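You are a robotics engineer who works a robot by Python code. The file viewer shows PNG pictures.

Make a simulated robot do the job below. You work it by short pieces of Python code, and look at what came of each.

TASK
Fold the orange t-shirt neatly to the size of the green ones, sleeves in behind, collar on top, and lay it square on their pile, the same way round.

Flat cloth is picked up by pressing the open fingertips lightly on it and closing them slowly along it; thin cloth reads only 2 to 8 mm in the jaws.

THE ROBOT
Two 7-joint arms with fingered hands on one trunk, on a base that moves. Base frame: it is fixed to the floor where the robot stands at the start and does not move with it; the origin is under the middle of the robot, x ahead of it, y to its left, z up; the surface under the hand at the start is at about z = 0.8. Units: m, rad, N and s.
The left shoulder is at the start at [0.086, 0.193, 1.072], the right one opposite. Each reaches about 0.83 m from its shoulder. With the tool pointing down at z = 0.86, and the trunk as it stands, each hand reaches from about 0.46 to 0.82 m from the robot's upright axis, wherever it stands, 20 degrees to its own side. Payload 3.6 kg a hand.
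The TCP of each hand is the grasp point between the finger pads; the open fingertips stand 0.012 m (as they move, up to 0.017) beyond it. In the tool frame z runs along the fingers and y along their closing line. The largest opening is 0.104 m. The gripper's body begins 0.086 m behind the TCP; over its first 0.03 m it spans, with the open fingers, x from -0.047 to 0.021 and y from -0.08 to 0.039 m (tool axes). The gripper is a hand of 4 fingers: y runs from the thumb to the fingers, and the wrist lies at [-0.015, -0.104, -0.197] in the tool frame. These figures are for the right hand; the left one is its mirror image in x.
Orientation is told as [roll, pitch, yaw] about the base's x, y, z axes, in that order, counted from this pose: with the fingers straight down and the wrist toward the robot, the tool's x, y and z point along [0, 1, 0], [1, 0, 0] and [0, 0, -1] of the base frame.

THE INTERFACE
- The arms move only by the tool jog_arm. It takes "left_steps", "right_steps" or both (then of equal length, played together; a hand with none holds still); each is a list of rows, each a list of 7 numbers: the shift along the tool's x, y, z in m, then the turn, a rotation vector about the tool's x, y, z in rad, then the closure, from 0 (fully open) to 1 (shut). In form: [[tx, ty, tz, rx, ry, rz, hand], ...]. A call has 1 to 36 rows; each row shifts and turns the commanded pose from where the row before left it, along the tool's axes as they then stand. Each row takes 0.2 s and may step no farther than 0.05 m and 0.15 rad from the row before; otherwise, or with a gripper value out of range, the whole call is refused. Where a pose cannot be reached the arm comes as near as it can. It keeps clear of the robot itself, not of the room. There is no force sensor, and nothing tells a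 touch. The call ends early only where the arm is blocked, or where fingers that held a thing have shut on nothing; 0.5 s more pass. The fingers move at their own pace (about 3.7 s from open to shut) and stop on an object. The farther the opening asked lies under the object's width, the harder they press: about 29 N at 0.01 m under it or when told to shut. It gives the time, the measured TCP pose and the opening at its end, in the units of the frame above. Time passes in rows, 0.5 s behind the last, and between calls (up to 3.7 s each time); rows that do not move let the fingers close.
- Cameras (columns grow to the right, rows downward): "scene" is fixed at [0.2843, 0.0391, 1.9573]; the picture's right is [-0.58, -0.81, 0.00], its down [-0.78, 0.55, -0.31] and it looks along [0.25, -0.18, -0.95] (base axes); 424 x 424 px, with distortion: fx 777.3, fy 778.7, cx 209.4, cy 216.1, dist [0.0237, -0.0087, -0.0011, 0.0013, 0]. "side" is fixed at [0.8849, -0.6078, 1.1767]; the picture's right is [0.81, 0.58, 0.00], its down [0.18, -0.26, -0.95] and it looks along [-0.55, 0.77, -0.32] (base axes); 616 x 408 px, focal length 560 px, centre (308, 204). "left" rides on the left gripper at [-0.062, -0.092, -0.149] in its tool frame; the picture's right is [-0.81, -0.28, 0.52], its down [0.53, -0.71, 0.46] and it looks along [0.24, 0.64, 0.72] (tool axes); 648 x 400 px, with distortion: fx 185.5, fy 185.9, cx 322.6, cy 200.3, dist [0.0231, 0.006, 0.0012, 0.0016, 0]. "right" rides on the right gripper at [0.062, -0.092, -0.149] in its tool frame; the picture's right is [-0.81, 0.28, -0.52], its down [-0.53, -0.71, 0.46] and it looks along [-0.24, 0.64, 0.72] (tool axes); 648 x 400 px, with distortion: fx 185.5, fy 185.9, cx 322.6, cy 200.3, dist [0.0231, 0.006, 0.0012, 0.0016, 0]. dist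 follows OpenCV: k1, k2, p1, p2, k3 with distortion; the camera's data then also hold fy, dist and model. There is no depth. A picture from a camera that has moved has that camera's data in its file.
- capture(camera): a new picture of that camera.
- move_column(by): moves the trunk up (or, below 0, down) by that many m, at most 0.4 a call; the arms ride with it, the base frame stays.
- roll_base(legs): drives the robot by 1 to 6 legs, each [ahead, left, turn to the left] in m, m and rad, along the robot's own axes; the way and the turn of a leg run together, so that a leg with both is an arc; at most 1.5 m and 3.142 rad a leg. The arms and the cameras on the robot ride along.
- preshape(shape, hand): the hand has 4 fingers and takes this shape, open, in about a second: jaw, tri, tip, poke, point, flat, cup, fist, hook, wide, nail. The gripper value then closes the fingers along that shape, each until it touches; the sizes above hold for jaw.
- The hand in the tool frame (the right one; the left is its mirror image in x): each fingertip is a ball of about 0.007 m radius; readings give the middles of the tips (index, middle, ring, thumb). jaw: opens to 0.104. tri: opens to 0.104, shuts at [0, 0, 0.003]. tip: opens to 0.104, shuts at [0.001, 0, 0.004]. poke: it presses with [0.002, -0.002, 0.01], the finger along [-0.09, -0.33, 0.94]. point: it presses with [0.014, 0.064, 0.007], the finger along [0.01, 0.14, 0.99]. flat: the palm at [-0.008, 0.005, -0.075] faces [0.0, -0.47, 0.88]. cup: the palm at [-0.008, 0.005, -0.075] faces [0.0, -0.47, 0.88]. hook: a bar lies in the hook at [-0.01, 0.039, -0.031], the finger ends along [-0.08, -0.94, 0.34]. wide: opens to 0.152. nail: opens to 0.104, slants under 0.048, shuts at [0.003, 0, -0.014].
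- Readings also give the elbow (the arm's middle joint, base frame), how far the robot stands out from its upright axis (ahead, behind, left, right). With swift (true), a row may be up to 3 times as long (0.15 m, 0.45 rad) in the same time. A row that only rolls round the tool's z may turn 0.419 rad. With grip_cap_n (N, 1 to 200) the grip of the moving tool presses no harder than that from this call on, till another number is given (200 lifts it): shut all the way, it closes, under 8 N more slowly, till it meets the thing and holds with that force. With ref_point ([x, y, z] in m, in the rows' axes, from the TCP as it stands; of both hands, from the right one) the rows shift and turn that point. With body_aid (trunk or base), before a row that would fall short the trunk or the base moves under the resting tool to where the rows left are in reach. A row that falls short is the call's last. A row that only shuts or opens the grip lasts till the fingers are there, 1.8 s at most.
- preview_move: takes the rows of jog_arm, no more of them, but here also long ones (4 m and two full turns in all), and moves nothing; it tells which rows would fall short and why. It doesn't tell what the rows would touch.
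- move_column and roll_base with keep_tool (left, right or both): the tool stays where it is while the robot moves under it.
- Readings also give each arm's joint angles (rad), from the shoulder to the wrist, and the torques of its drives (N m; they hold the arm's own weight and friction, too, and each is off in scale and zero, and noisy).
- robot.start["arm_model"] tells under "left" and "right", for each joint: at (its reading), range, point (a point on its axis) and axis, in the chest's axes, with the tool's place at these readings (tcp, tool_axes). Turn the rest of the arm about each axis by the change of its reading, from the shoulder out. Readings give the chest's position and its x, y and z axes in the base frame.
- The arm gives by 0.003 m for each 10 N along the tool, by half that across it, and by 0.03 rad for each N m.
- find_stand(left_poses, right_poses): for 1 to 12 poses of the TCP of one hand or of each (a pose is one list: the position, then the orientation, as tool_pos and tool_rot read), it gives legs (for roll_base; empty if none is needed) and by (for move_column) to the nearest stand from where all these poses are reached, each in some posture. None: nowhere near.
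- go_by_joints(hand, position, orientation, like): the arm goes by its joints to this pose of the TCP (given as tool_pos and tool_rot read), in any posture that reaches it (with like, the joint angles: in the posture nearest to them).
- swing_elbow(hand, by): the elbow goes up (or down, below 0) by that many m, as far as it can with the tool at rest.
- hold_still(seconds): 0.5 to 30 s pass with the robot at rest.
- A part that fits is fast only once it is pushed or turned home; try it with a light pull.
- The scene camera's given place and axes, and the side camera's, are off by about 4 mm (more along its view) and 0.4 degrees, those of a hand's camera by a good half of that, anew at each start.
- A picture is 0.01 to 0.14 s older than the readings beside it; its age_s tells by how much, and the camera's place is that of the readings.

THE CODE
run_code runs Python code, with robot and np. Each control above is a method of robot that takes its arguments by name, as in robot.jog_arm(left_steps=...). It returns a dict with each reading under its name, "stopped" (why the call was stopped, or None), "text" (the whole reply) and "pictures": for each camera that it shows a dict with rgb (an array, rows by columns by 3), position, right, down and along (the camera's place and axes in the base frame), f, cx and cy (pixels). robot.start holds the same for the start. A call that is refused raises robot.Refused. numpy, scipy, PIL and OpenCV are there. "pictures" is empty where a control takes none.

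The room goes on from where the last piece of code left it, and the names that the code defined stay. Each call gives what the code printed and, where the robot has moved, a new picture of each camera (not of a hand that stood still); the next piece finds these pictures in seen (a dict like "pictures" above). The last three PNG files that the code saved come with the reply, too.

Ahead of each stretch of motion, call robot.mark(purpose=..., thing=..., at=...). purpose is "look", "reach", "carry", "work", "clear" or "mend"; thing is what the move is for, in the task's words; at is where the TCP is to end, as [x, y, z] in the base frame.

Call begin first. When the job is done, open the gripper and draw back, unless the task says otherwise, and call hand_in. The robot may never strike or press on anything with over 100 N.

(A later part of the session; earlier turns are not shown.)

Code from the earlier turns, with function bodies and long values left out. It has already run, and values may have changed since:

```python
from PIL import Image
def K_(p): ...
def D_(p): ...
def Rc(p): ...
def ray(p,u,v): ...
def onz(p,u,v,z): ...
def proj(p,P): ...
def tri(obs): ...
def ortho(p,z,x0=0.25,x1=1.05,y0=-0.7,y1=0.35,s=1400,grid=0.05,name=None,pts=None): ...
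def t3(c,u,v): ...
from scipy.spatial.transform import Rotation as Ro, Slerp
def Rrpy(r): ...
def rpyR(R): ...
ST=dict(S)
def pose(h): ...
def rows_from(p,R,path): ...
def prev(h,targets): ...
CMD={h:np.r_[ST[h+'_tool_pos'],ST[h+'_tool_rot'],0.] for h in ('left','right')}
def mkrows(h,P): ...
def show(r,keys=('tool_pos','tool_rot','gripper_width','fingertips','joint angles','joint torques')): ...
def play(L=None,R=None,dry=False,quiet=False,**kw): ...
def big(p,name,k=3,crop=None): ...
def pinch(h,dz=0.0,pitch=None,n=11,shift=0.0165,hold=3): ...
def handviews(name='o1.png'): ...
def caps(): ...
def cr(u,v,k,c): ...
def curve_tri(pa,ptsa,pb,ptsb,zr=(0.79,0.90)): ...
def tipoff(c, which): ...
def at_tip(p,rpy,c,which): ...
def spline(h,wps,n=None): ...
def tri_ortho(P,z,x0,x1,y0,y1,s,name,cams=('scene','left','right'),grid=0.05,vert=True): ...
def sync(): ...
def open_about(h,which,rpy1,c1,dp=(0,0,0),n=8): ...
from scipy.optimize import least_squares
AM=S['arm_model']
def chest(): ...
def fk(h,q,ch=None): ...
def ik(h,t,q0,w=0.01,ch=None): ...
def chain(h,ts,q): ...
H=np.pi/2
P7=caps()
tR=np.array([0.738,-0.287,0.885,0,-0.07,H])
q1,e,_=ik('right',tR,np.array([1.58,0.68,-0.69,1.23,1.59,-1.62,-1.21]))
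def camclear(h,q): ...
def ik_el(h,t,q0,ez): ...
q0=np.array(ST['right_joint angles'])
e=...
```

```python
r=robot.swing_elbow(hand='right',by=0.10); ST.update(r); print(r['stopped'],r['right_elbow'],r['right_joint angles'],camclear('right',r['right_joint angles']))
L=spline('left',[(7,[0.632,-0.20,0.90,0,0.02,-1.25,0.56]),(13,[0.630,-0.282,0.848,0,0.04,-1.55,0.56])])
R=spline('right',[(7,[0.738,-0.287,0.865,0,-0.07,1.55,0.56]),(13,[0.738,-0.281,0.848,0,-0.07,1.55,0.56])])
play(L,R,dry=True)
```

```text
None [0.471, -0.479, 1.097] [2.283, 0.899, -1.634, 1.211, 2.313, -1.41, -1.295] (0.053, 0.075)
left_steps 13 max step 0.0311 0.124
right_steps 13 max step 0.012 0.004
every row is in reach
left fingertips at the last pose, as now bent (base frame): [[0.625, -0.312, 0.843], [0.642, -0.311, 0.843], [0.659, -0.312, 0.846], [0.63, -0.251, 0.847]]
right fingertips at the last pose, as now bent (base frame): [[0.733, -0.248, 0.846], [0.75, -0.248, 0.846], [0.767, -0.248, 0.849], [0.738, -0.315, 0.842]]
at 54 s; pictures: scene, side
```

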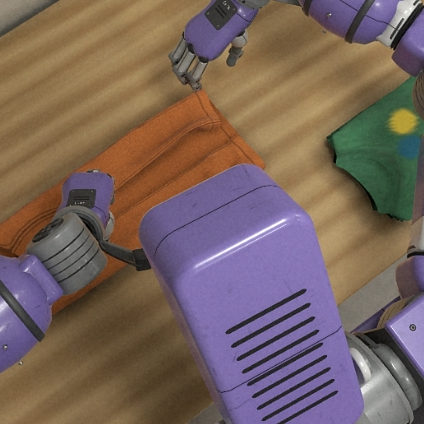

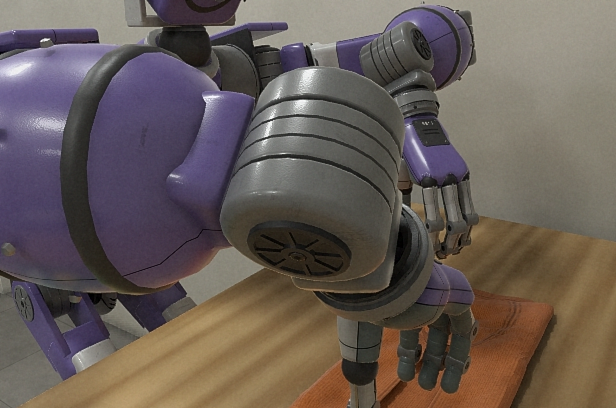

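```python
r=play(L,R); print(r['right_elbow'],camclear('right',r['right_joint angles']),camclear('left',r['left_joint angles']))
P8=caps()
big(P8['right'],'o1.png',3,(0,0,450,400));big(P8['left'],'o2.png',3,(200,0,648,400))
tri_ortho(P8,0.803,0.56,0.82,-0.38,-0.2,2600,'o3.png',grid=0.02,vert=False)
```

```text
t 57.0 stopped None chest [0.2388, -0.0604, 1.0828] base [0.1652, -0.0633, 0.005]
left cmd [0.63, -0.282, 0.848, 0.0, 0.04, -1.55, 0.56] err mm [0.3, 0.0, 0.5]
    tool_pos=[0.6303, -0.282, 0.8485] tool_rot=[-0.003, 0.042, -1.553] gripper_width=0.0468 fingertips=[[-0.0059, 0.0301, 0.0029], [0.011, 0.0304, 0.0043], [0.0283, 0.0311, 0.0009], [-0.0003, -0.031, 0.0029]] joint angles=[2.129, -0.035, -1.592, 1.363, 1.649, -0.948, -0.192] joint torques=[11.46, -0.18, 7.56, 0.51, 0.18, 0.46, 0.11]
right cmd [0.738, -0.281, 0.848, 0.0, -0.07, 1.55, 0.56] err mm [0.1, 0.3, -0.1]
    tool_pos=[0.7381, -0.2807, 0.8479] tool_rot=[0.004, -0.068, 1.553] gripper_width=0.0459 fingertips=[[0.0063, 0.0301, 0.0043], [-0.0116, 0.0296, 0.0045], [-0.0279, 0.031, 0.001], [-0.0003, -0.0307, 0.0035]] joint angles=[2.168, 0.89, -1.686, 1.269, 2.302, -1.234, -1.337] joint torques=[16.14, 1.1, 6.4, 0.33, 0.54, 0.14, 0.06]
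[0.475, -0.477, 1.068] (0.066, 0.064) (0.091, 0.008)
at 57 s; pictures: scene, right, left, side, o1.png, o2.png, o3.png
```

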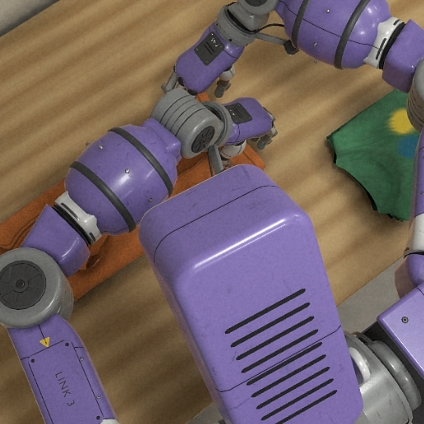

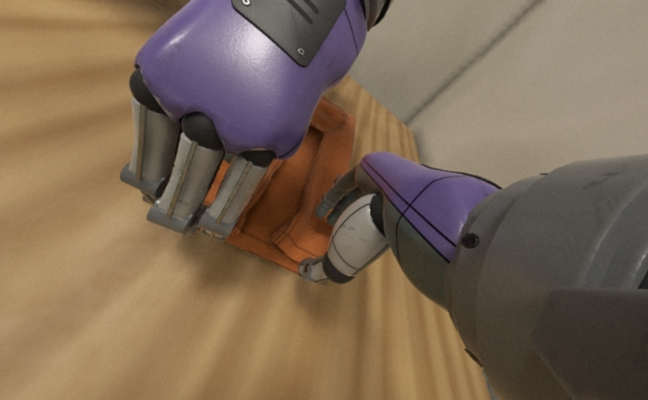

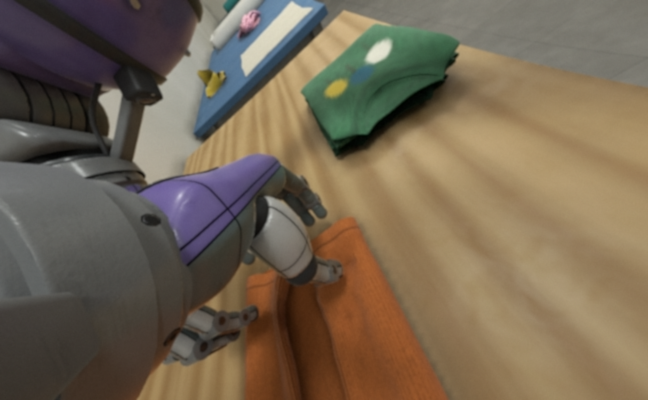

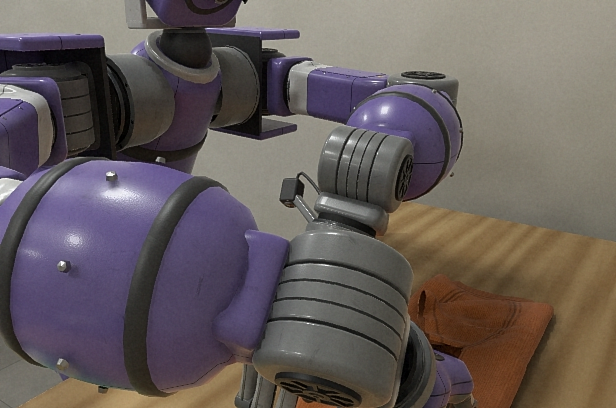

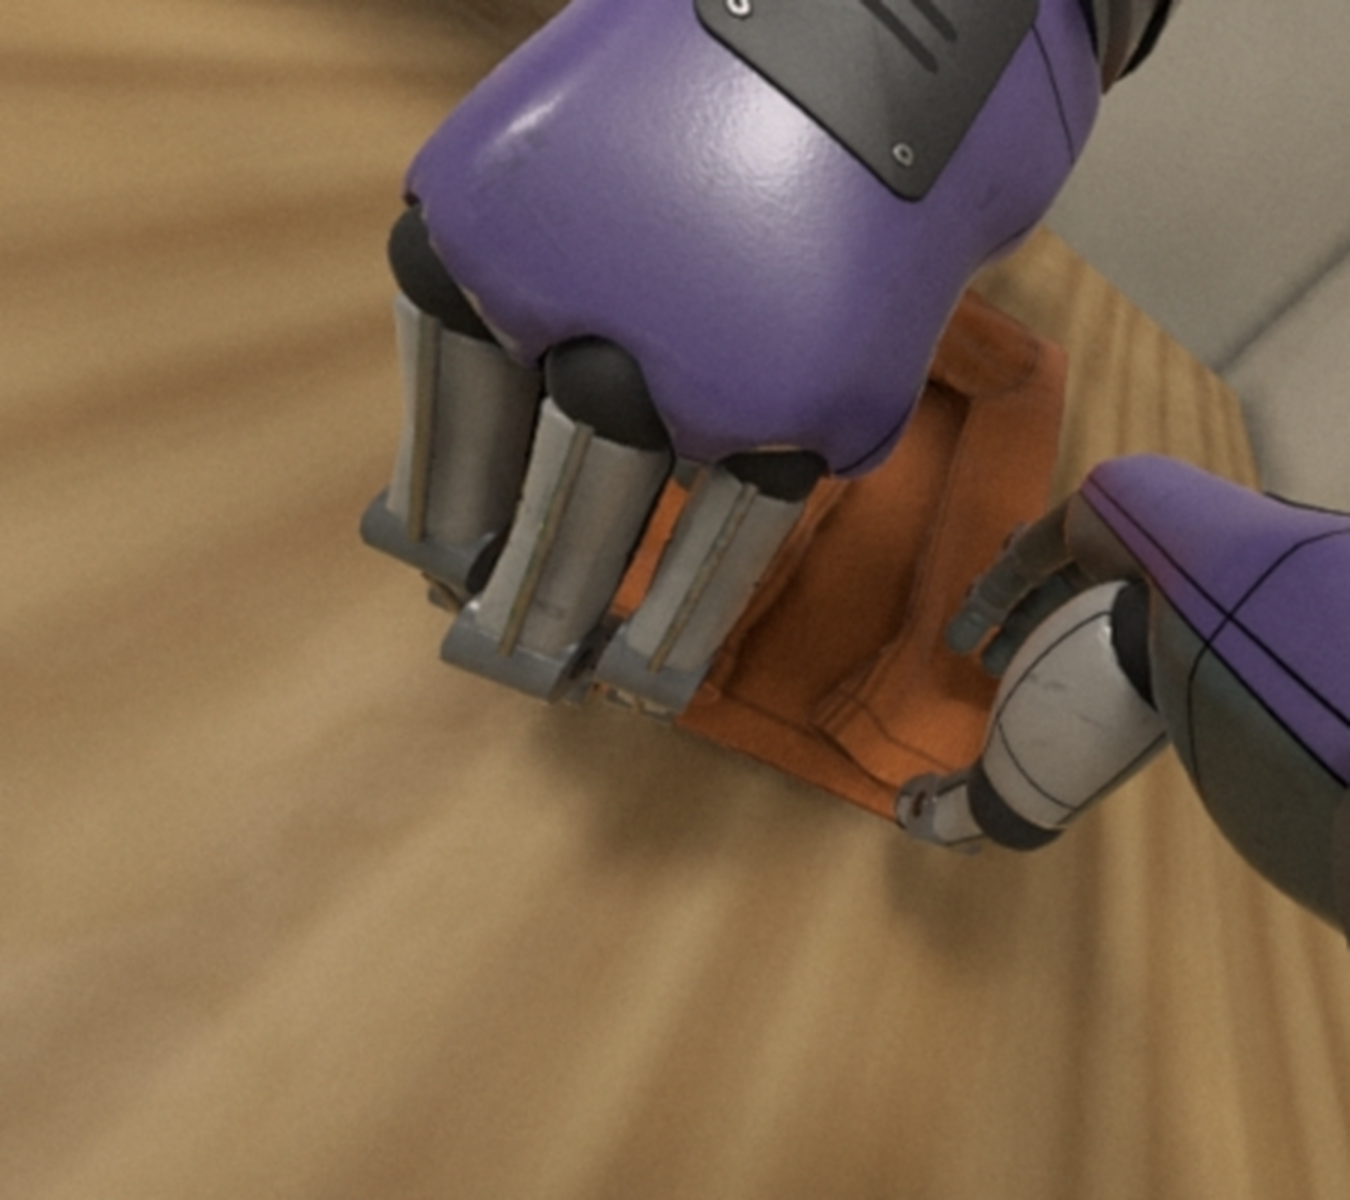

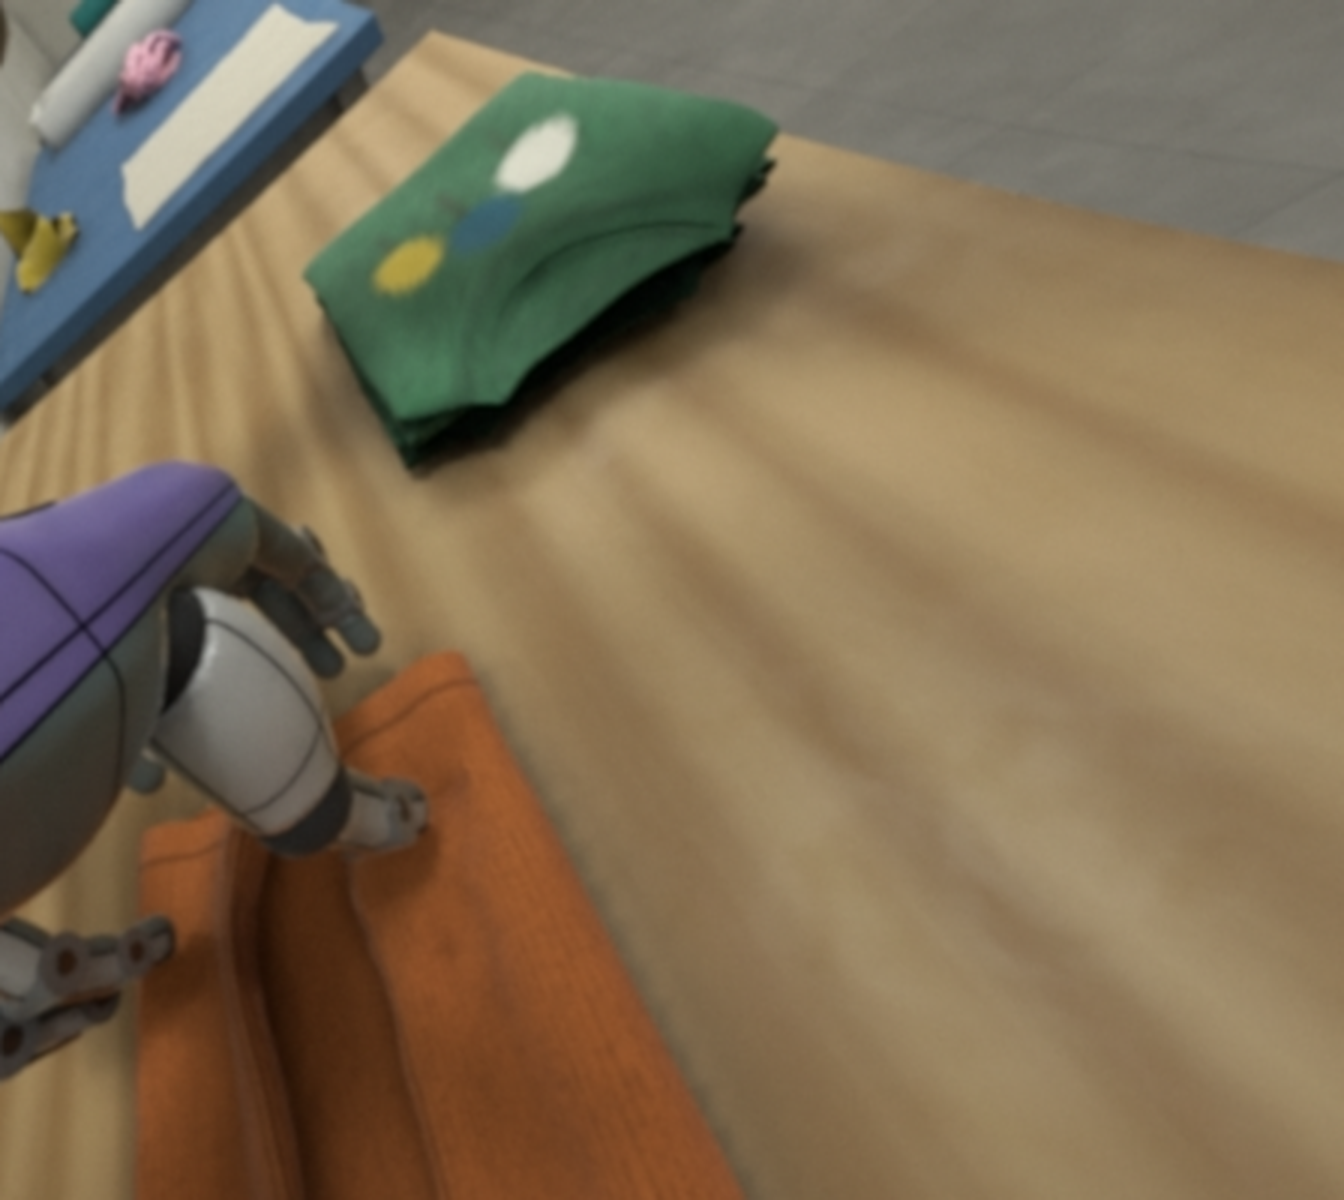

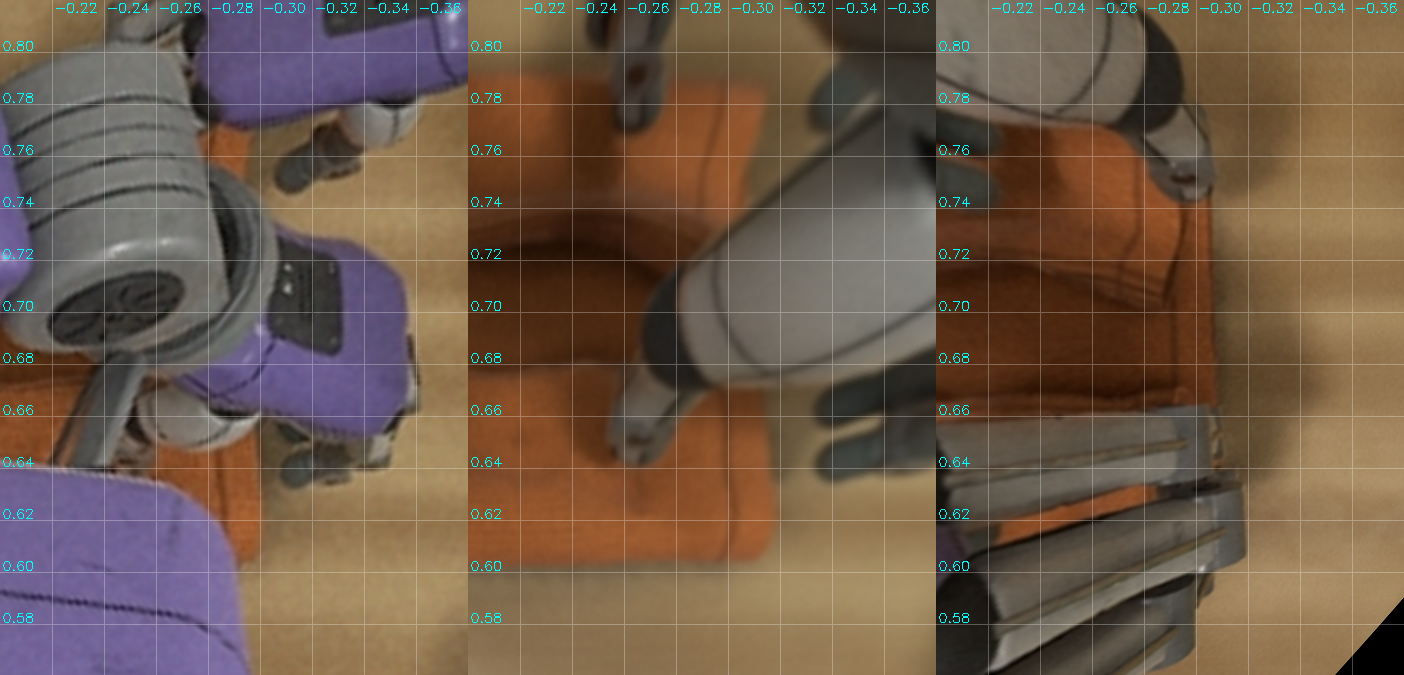

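```python
L=spline('left',[(5,[0.631,-0.286,0.8118,0,0.045,-1.55,0.56])])
R=spline('right',[(5,[0.740,-0.284,0.8118,0,-0.07,1.55,0.56])])
r=play(L,R); handviews()
```

```text
t 58.3 stopped None chest [0.2384, -0.0602, 1.0819] base [0.1651, -0.0633, 0.005]
left cmd [0.631, -0.286, 0.8118, 0.0, 0.045, -1.55, 0.56] err mm [0.4, 0.3, 1.4]
    tool_pos=[0.6314, -0.2857, 0.8132] tool_rot=[0.0, 0.047, -1.552] gripper_width=0.0465 fingertips=[[-0.0059, 0.0301, 0.0029], [0.011, 0.0304, 0.0043], [0.0283, 0.0311, 0.0009], [-0.0003, -0.031, 0.0029]] joint angles=[2.066, -0.056, -1.623, 1.325, 1.6, -0.913, -0.209] joint torques=[10.52, -0.77, 6.41, 0.55, -0.01, 0.17, 0.04]
right cmd [0.74, -0.284, 0.8118, 0.0, -0.07, 1.55, 0.56] err mm [0.6, 0.4, 2.9]
    tool_pos=[0.7406, -0.2836, 0.8147] tool_rot=[0.0, -0.068, 1.553] gripper_width=0.0459 fingertips=[[0.0063, 0.0301, 0.0043], [-0.0116, 0.0296, 0.0045], [-0.0285, 0.0312, 0.0006], [-0.0003, -0.0307, 0.0035]] joint angles=[2.096, 0.874, -1.674, 1.227, 2.292, -1.203, -1.393] joint torques=[13.73, 0.84, 4.12, 0.63, 0.05, 0.12, -0.06]
at 58 s; pictures: scene, right, left, side, o1.png
```

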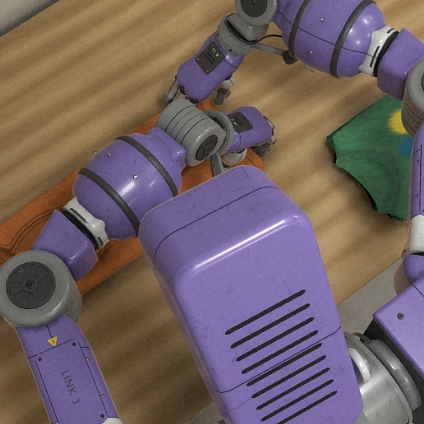

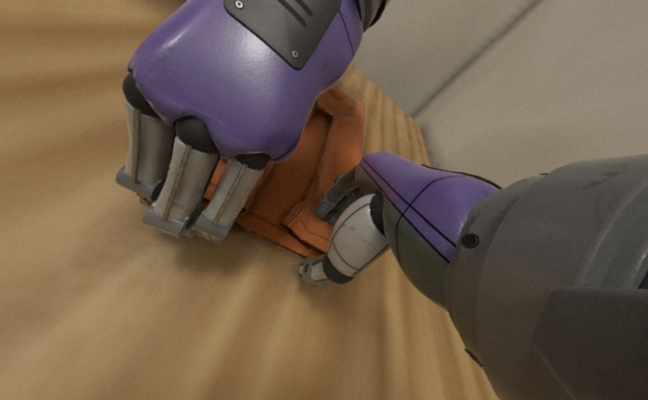

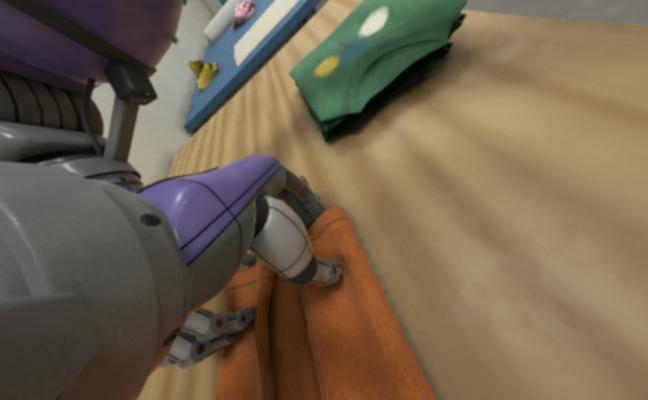

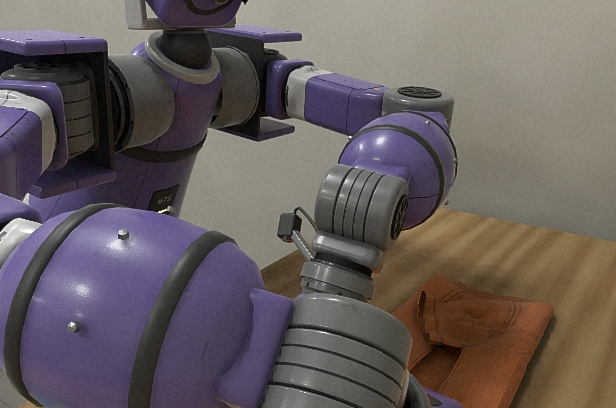

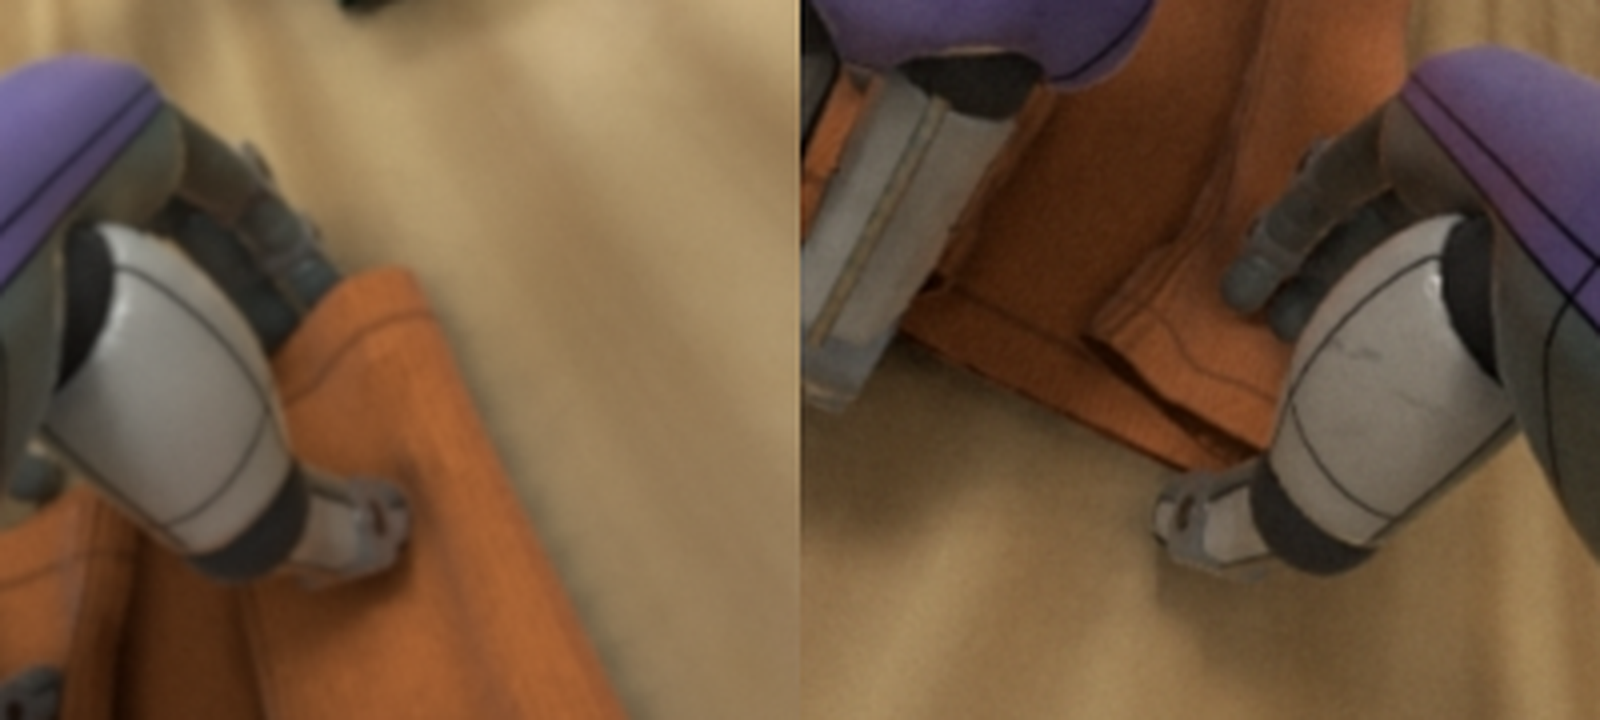

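```python
r=play(pinch('left',0,None,n=13,shift=-0.026,hold=2),pinch('right',0.0005,None,n=13,shift=0.021,hold=2),grip_cap_n=16); handviews()
```

```text
t 62.1 stopped None chest [0.2386, -0.0604, 1.0815] base [0.1652, -0.0633, 0.005]
left cmd [0.6305, -0.26, 0.8118, 0.0, 0.045, -1.55, 1.0] err mm [1.1, -0.3, 1.6]
    tool_pos=[0.6316, -0.2603, 0.8134] tool_rot=[0.002, 0.047, -1.55] gripper_width=0.0081 fingertips=[[-0.006, 0.0101, 0.004], [0.0115, 0.0083, 0.0033], [0.0271, 0.007, 0.0005], [-0.0011, -0.0074, 0.0018]] joint angles=[2.066, 0.03, -1.62, 1.422, 1.587, -0.913, -0.195] joint torques=[10.02, 0.16, 6.12, 0.85, 0.19, -0.16, 0.1]
right cmd [0.7404, -0.263, 0.8123, 0.0, -0.07, 1.55, 1.0] err mm [0.5, -0.7, 2.0]
    tool_pos=[0.7409, -0.2637, 0.8143] tool_rot=[-0.002, -0.072, 1.552] gripper_width=0.009 fingertips=[[0.0064, 0.0101, 0.0032], [-0.0102, 0.0102, 0.0027], [-0.0282, 0.0076, 0.0008], [0.0006, -0.008, 0.0021]] joint angles=[2.115, 0.855, -1.705, 1.265, 2.3, -1.154, -1.358] joint torques=[13.7, 0.76, 5.21, 0.63, 0.27, -0.07, 0.04]
at 62 s; pictures: scene, right, left, side, o1.png
```

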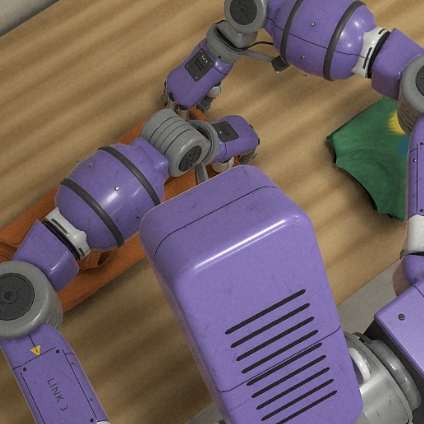

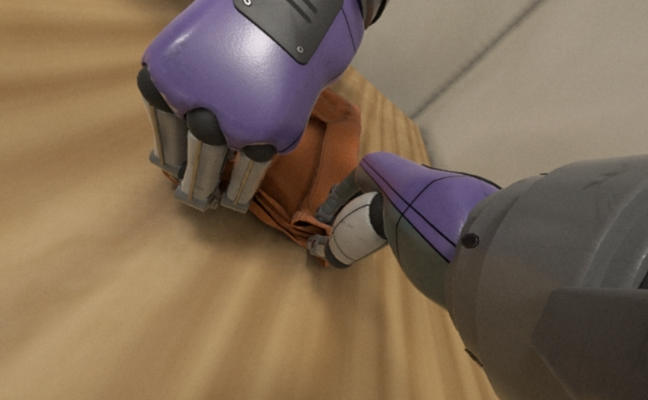

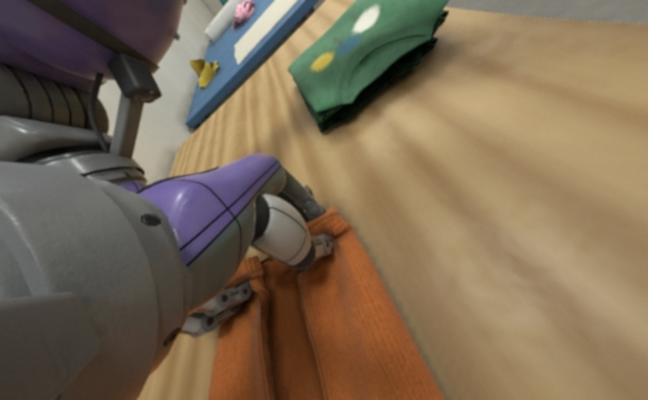

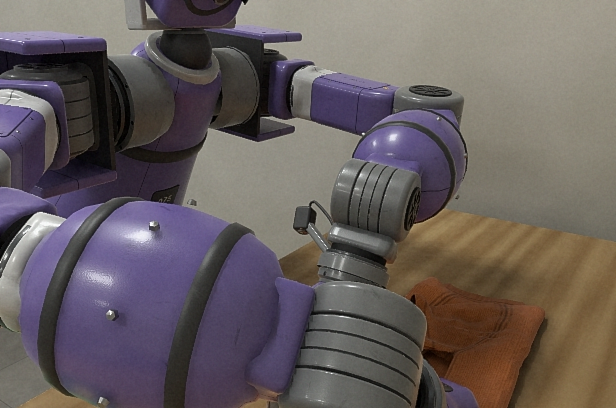

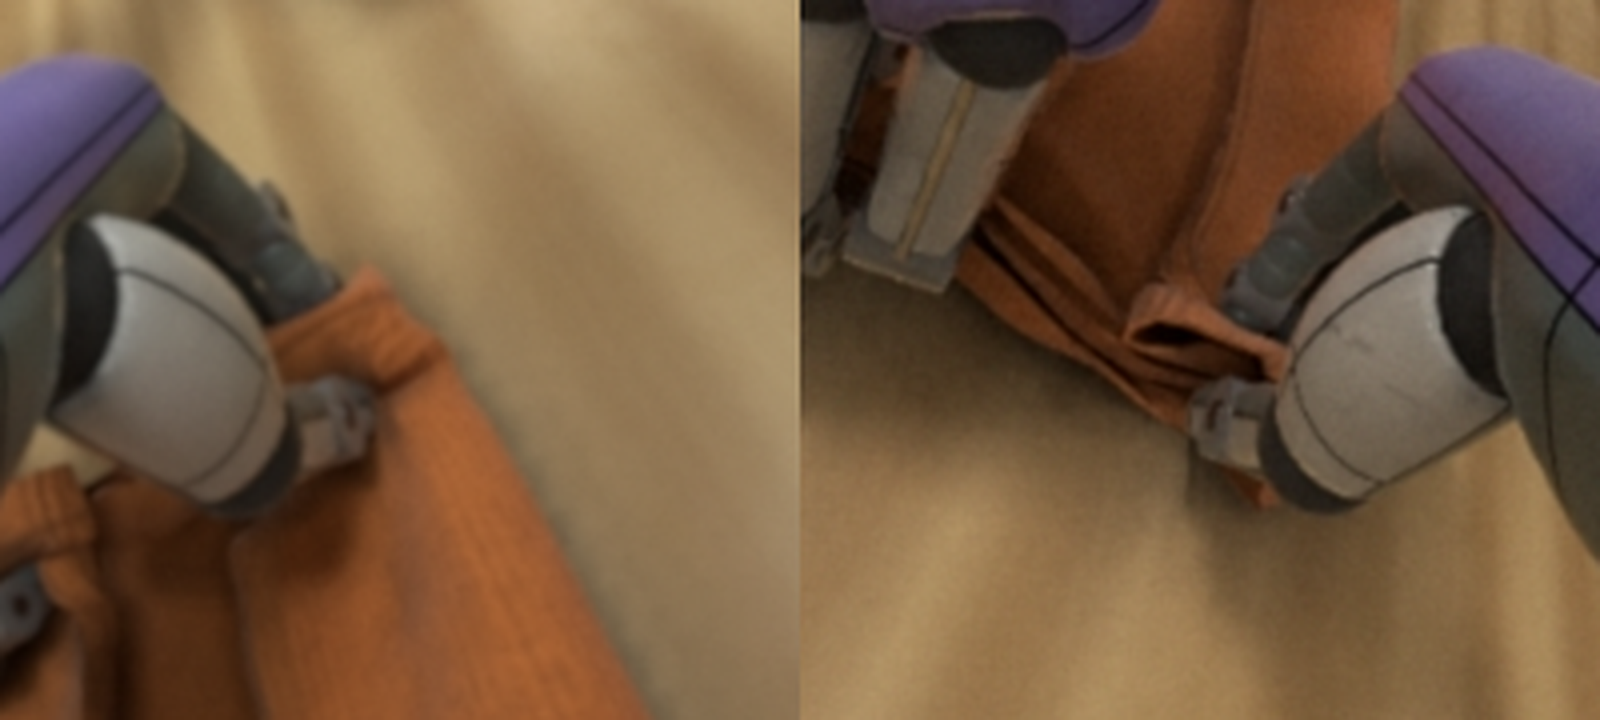

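```python
P9=caps()
ims=[ortho(P[c],0.812,0.55,0.82,-0.14,0.18,s=2200,grid=0.02) for P in (P7,P9) for c in ('scene','side')]
Image.fromarray(np.vstack([np.hstack(ims[:2]),np.hstack(ims[2:])])).save('o1.png')
ims=[ortho(P[c],0.812,0.55,0.82,-0.34,0.18,s=2000,grid=0.02) for P in (P8,P9) for c in ('right',)]+[ortho(P9['left'],0.812,0.55,0.82,-0.34,0.18,s=2000,grid=0.02)]
Image.fromarray(np.vstack(ims)).save('o2.png')
```

```text
at 62 s; pictures: o1.png, o2.png
```

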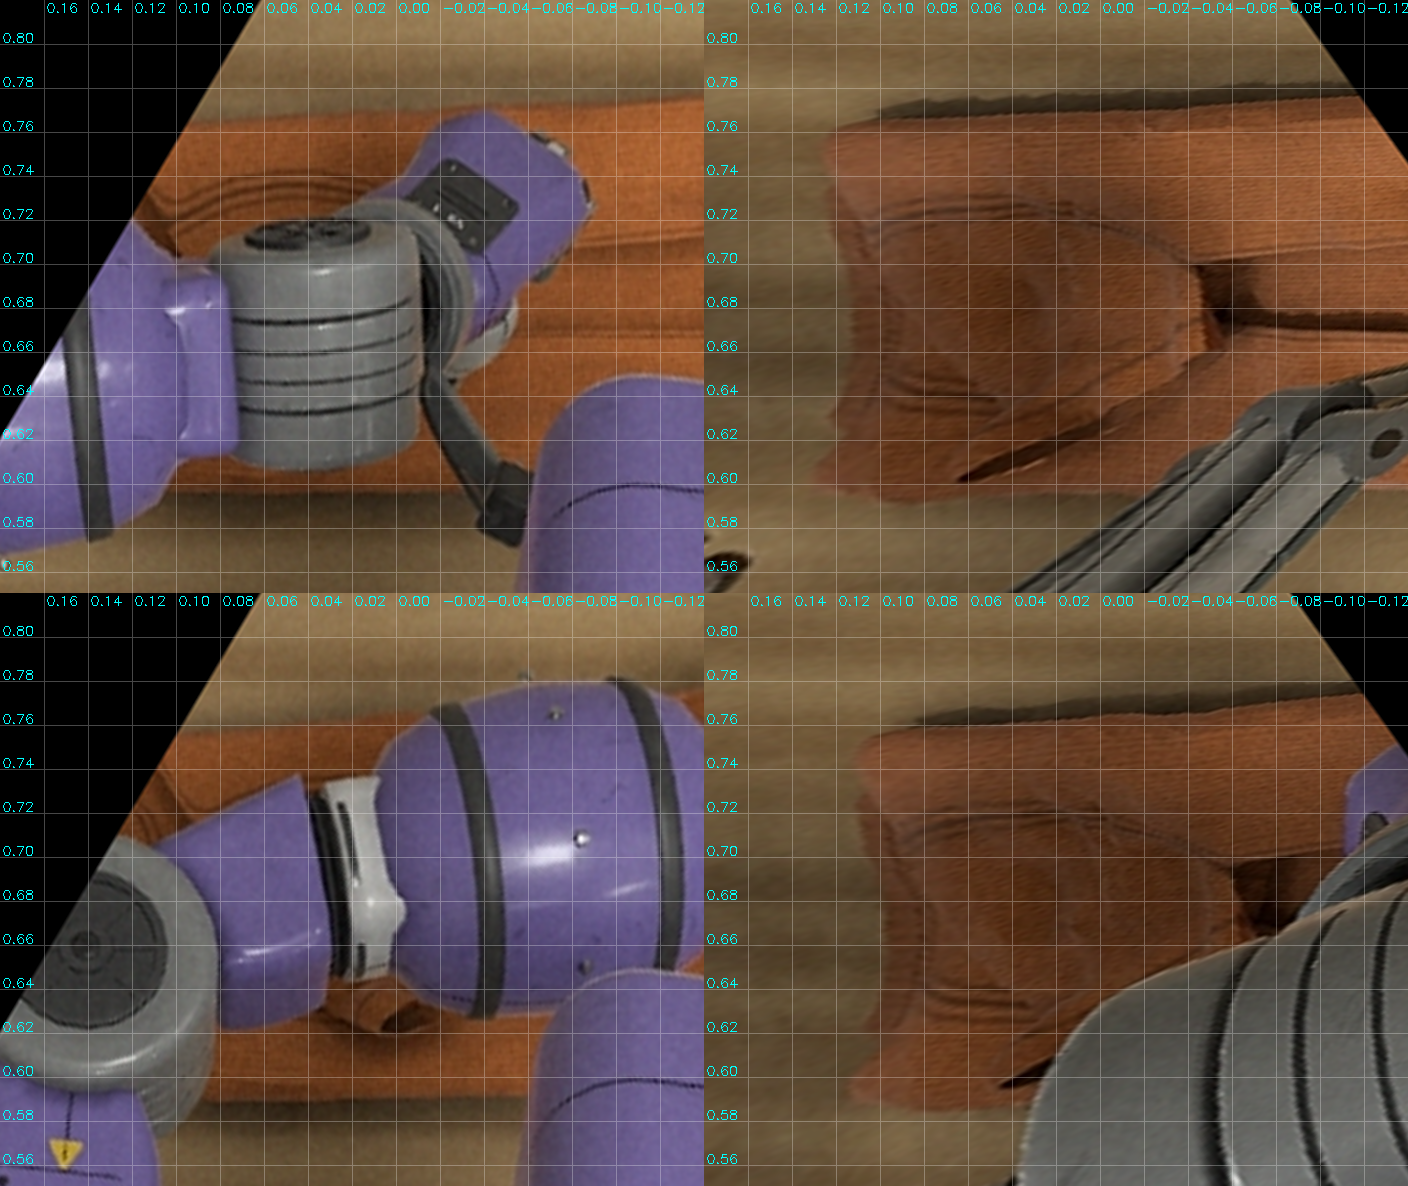

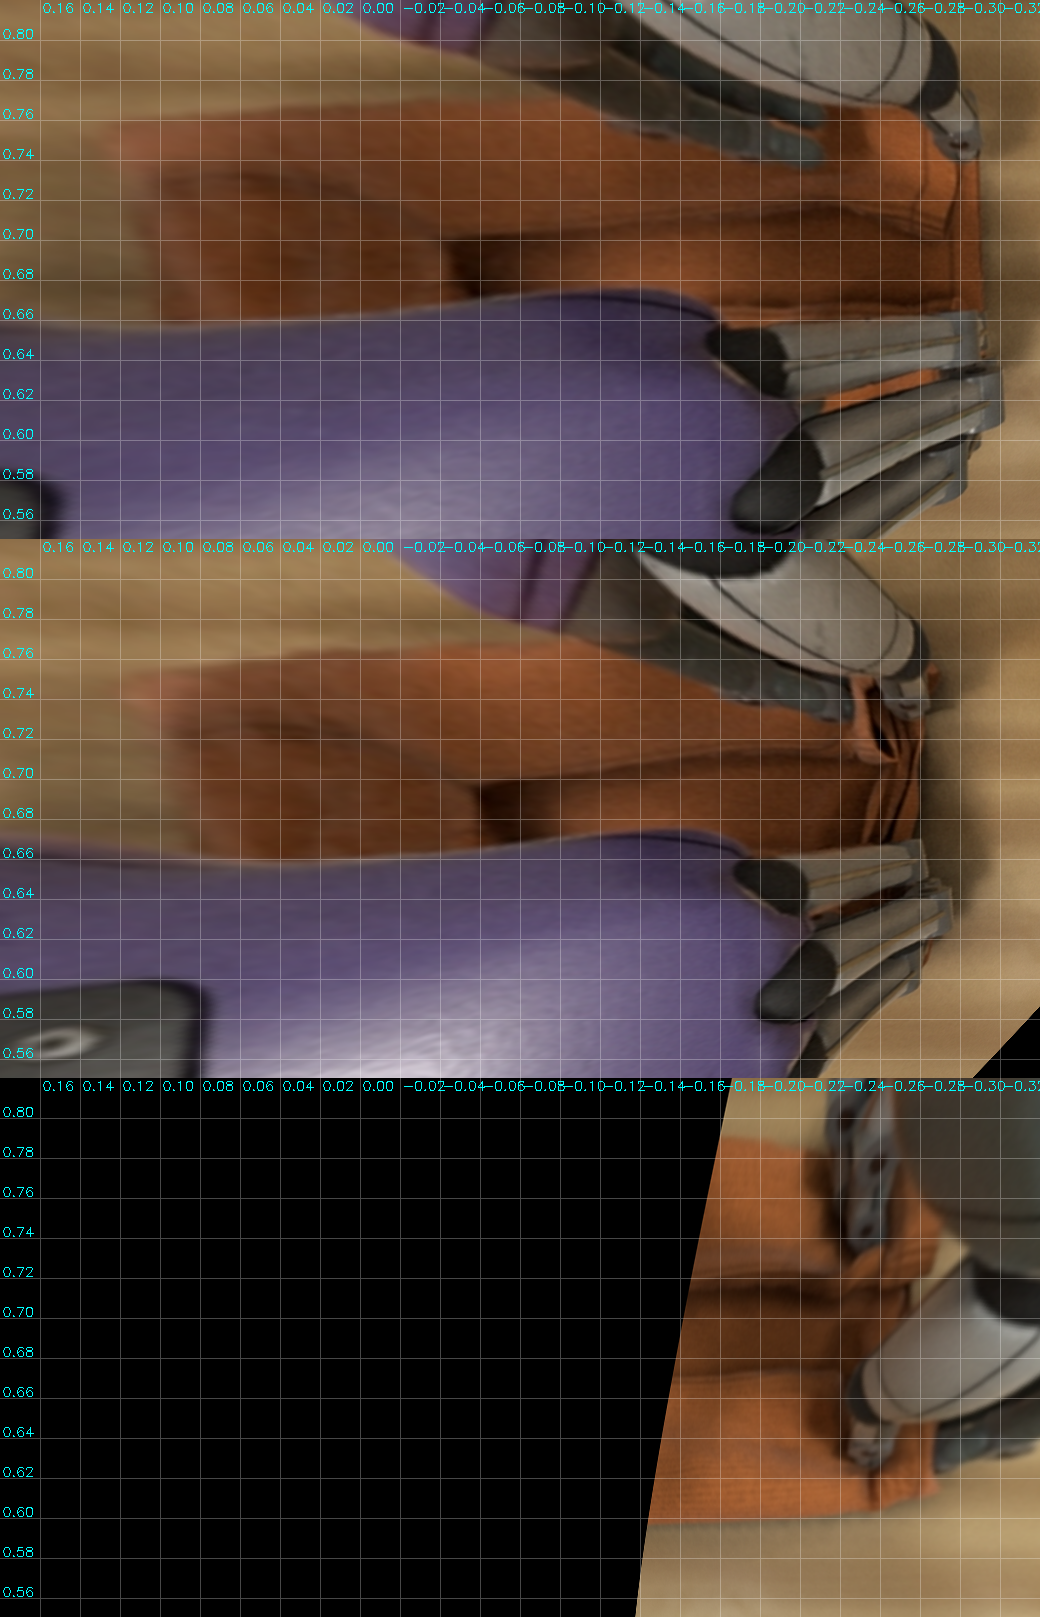

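```python
def both(wp,x0L,x0R):
    Lw=[];Rw=[]
    for n,y,z,p in wp:
        dx=-0.037*(y+0.262)
        Lw.append((n,[x0L+dx,y+0.001,z,0,-p,-1.54,1])); Rw.append((n,[x0R+dx,y-0.001,z,0,p,1.57,1]))
    return spline('left',Lw),spline('right',Rw)
L,R=both([(4,-0.238,0.865,-0.12),(8,-0.18,0.925,-0.08),(12,-0.10,0.952,0.03)],0.6305,0.7404)
play(L,R,dry=True)
robot.mark(purpose='work',thing='orange t-shirt: fold the hem up to the collar',at=[0.729,0.062,0.848])
r=play(L,R); print(r['right_elbow'],camclear('right',r['right_joint angles']),camclear('left',r['left_joint angles']))
P9=caps()
big(P9['right'],'o1.png',3,(0,0,450,400));big(P9['left'],'o2.png',3,(200,0,648,400));big(P9['side'],'o3.png',3,(220,150,616,408))
```

```text
left_steps 12 max step 0.0279 0.037
right_steps 12 max step 0.0279 0.037
every row is in reach
left fingertips at the last pose, as now bent (base frame): [[0.619, -0.109, 0.949], [0.636, -0.108, 0.95], [0.653, -0.105, 0.952], [0.624, -0.092, 0.951]]
right fingertips at the last pose, as now bent (base frame): [[0.729, -0.091, 0.949], [0.746, -0.091, 0.949], [0.763, -0.094, 0.951], [0.734, -0.109, 0.95]]
t 65.0 stopped None chest [0.2388, -0.0605, 1.0823] base [0.1651, -0.0633, 0.005]
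left cmd [0.6245, -0.099, 0.952, 0.0, -0.03, -1.54, 1.0] err mm [0.5, 0.1, 0.8]
    tool_pos=[0.625, -0.0989, 0.9528] tool_rot=[0.0, -0.028, -1.539] gripper_width=0.0056 fingertips=[[-0.0071, 0.0098, 0.004], [0.0112, 0.0085, 0.004], [0.0279, 0.0047, 0.0013], [-0.0007, -0.0072, 0.0025]] joint angles=[2.229, 0.567, -1.401, 1.854, 1.845, -1.096, -0.267] joint torques=[10.94, -0.58, 7.88, -0.51, 0.48, 0.31, 0.04]
right cmd [0.7344, -0.101, 0.952, 0.0, 0.03, 1.57, 1.0] err mm [0.4, 0.0, -0.3]
    tool_pos=[0.7348, -0.101, 0.9517] tool_rot=[-0.002, 0.028, 1.567] gripper_width=0.0065 fingertips=[[0.0064, 0.0101, 0.0032], [-0.0107, 0.0093, 0.0029], [-0.0278, 0.0061, 0.0009], [0.0006, -0.008, 0.0021]] joint angles=[2.424, 0.541, -1.724, 1.365, 2.236, -1.159, -0.846] joint torques=[17.42, 0.98, 6.77, -1.23, 0.31, 0.48, -0.1]
[0.53, -0.389, 1.138] (0.075, 0.053) (0.089, 0.022)
at 66 s; pictures: scene, right, left, side, o1.png, o2.png, o3.png
```

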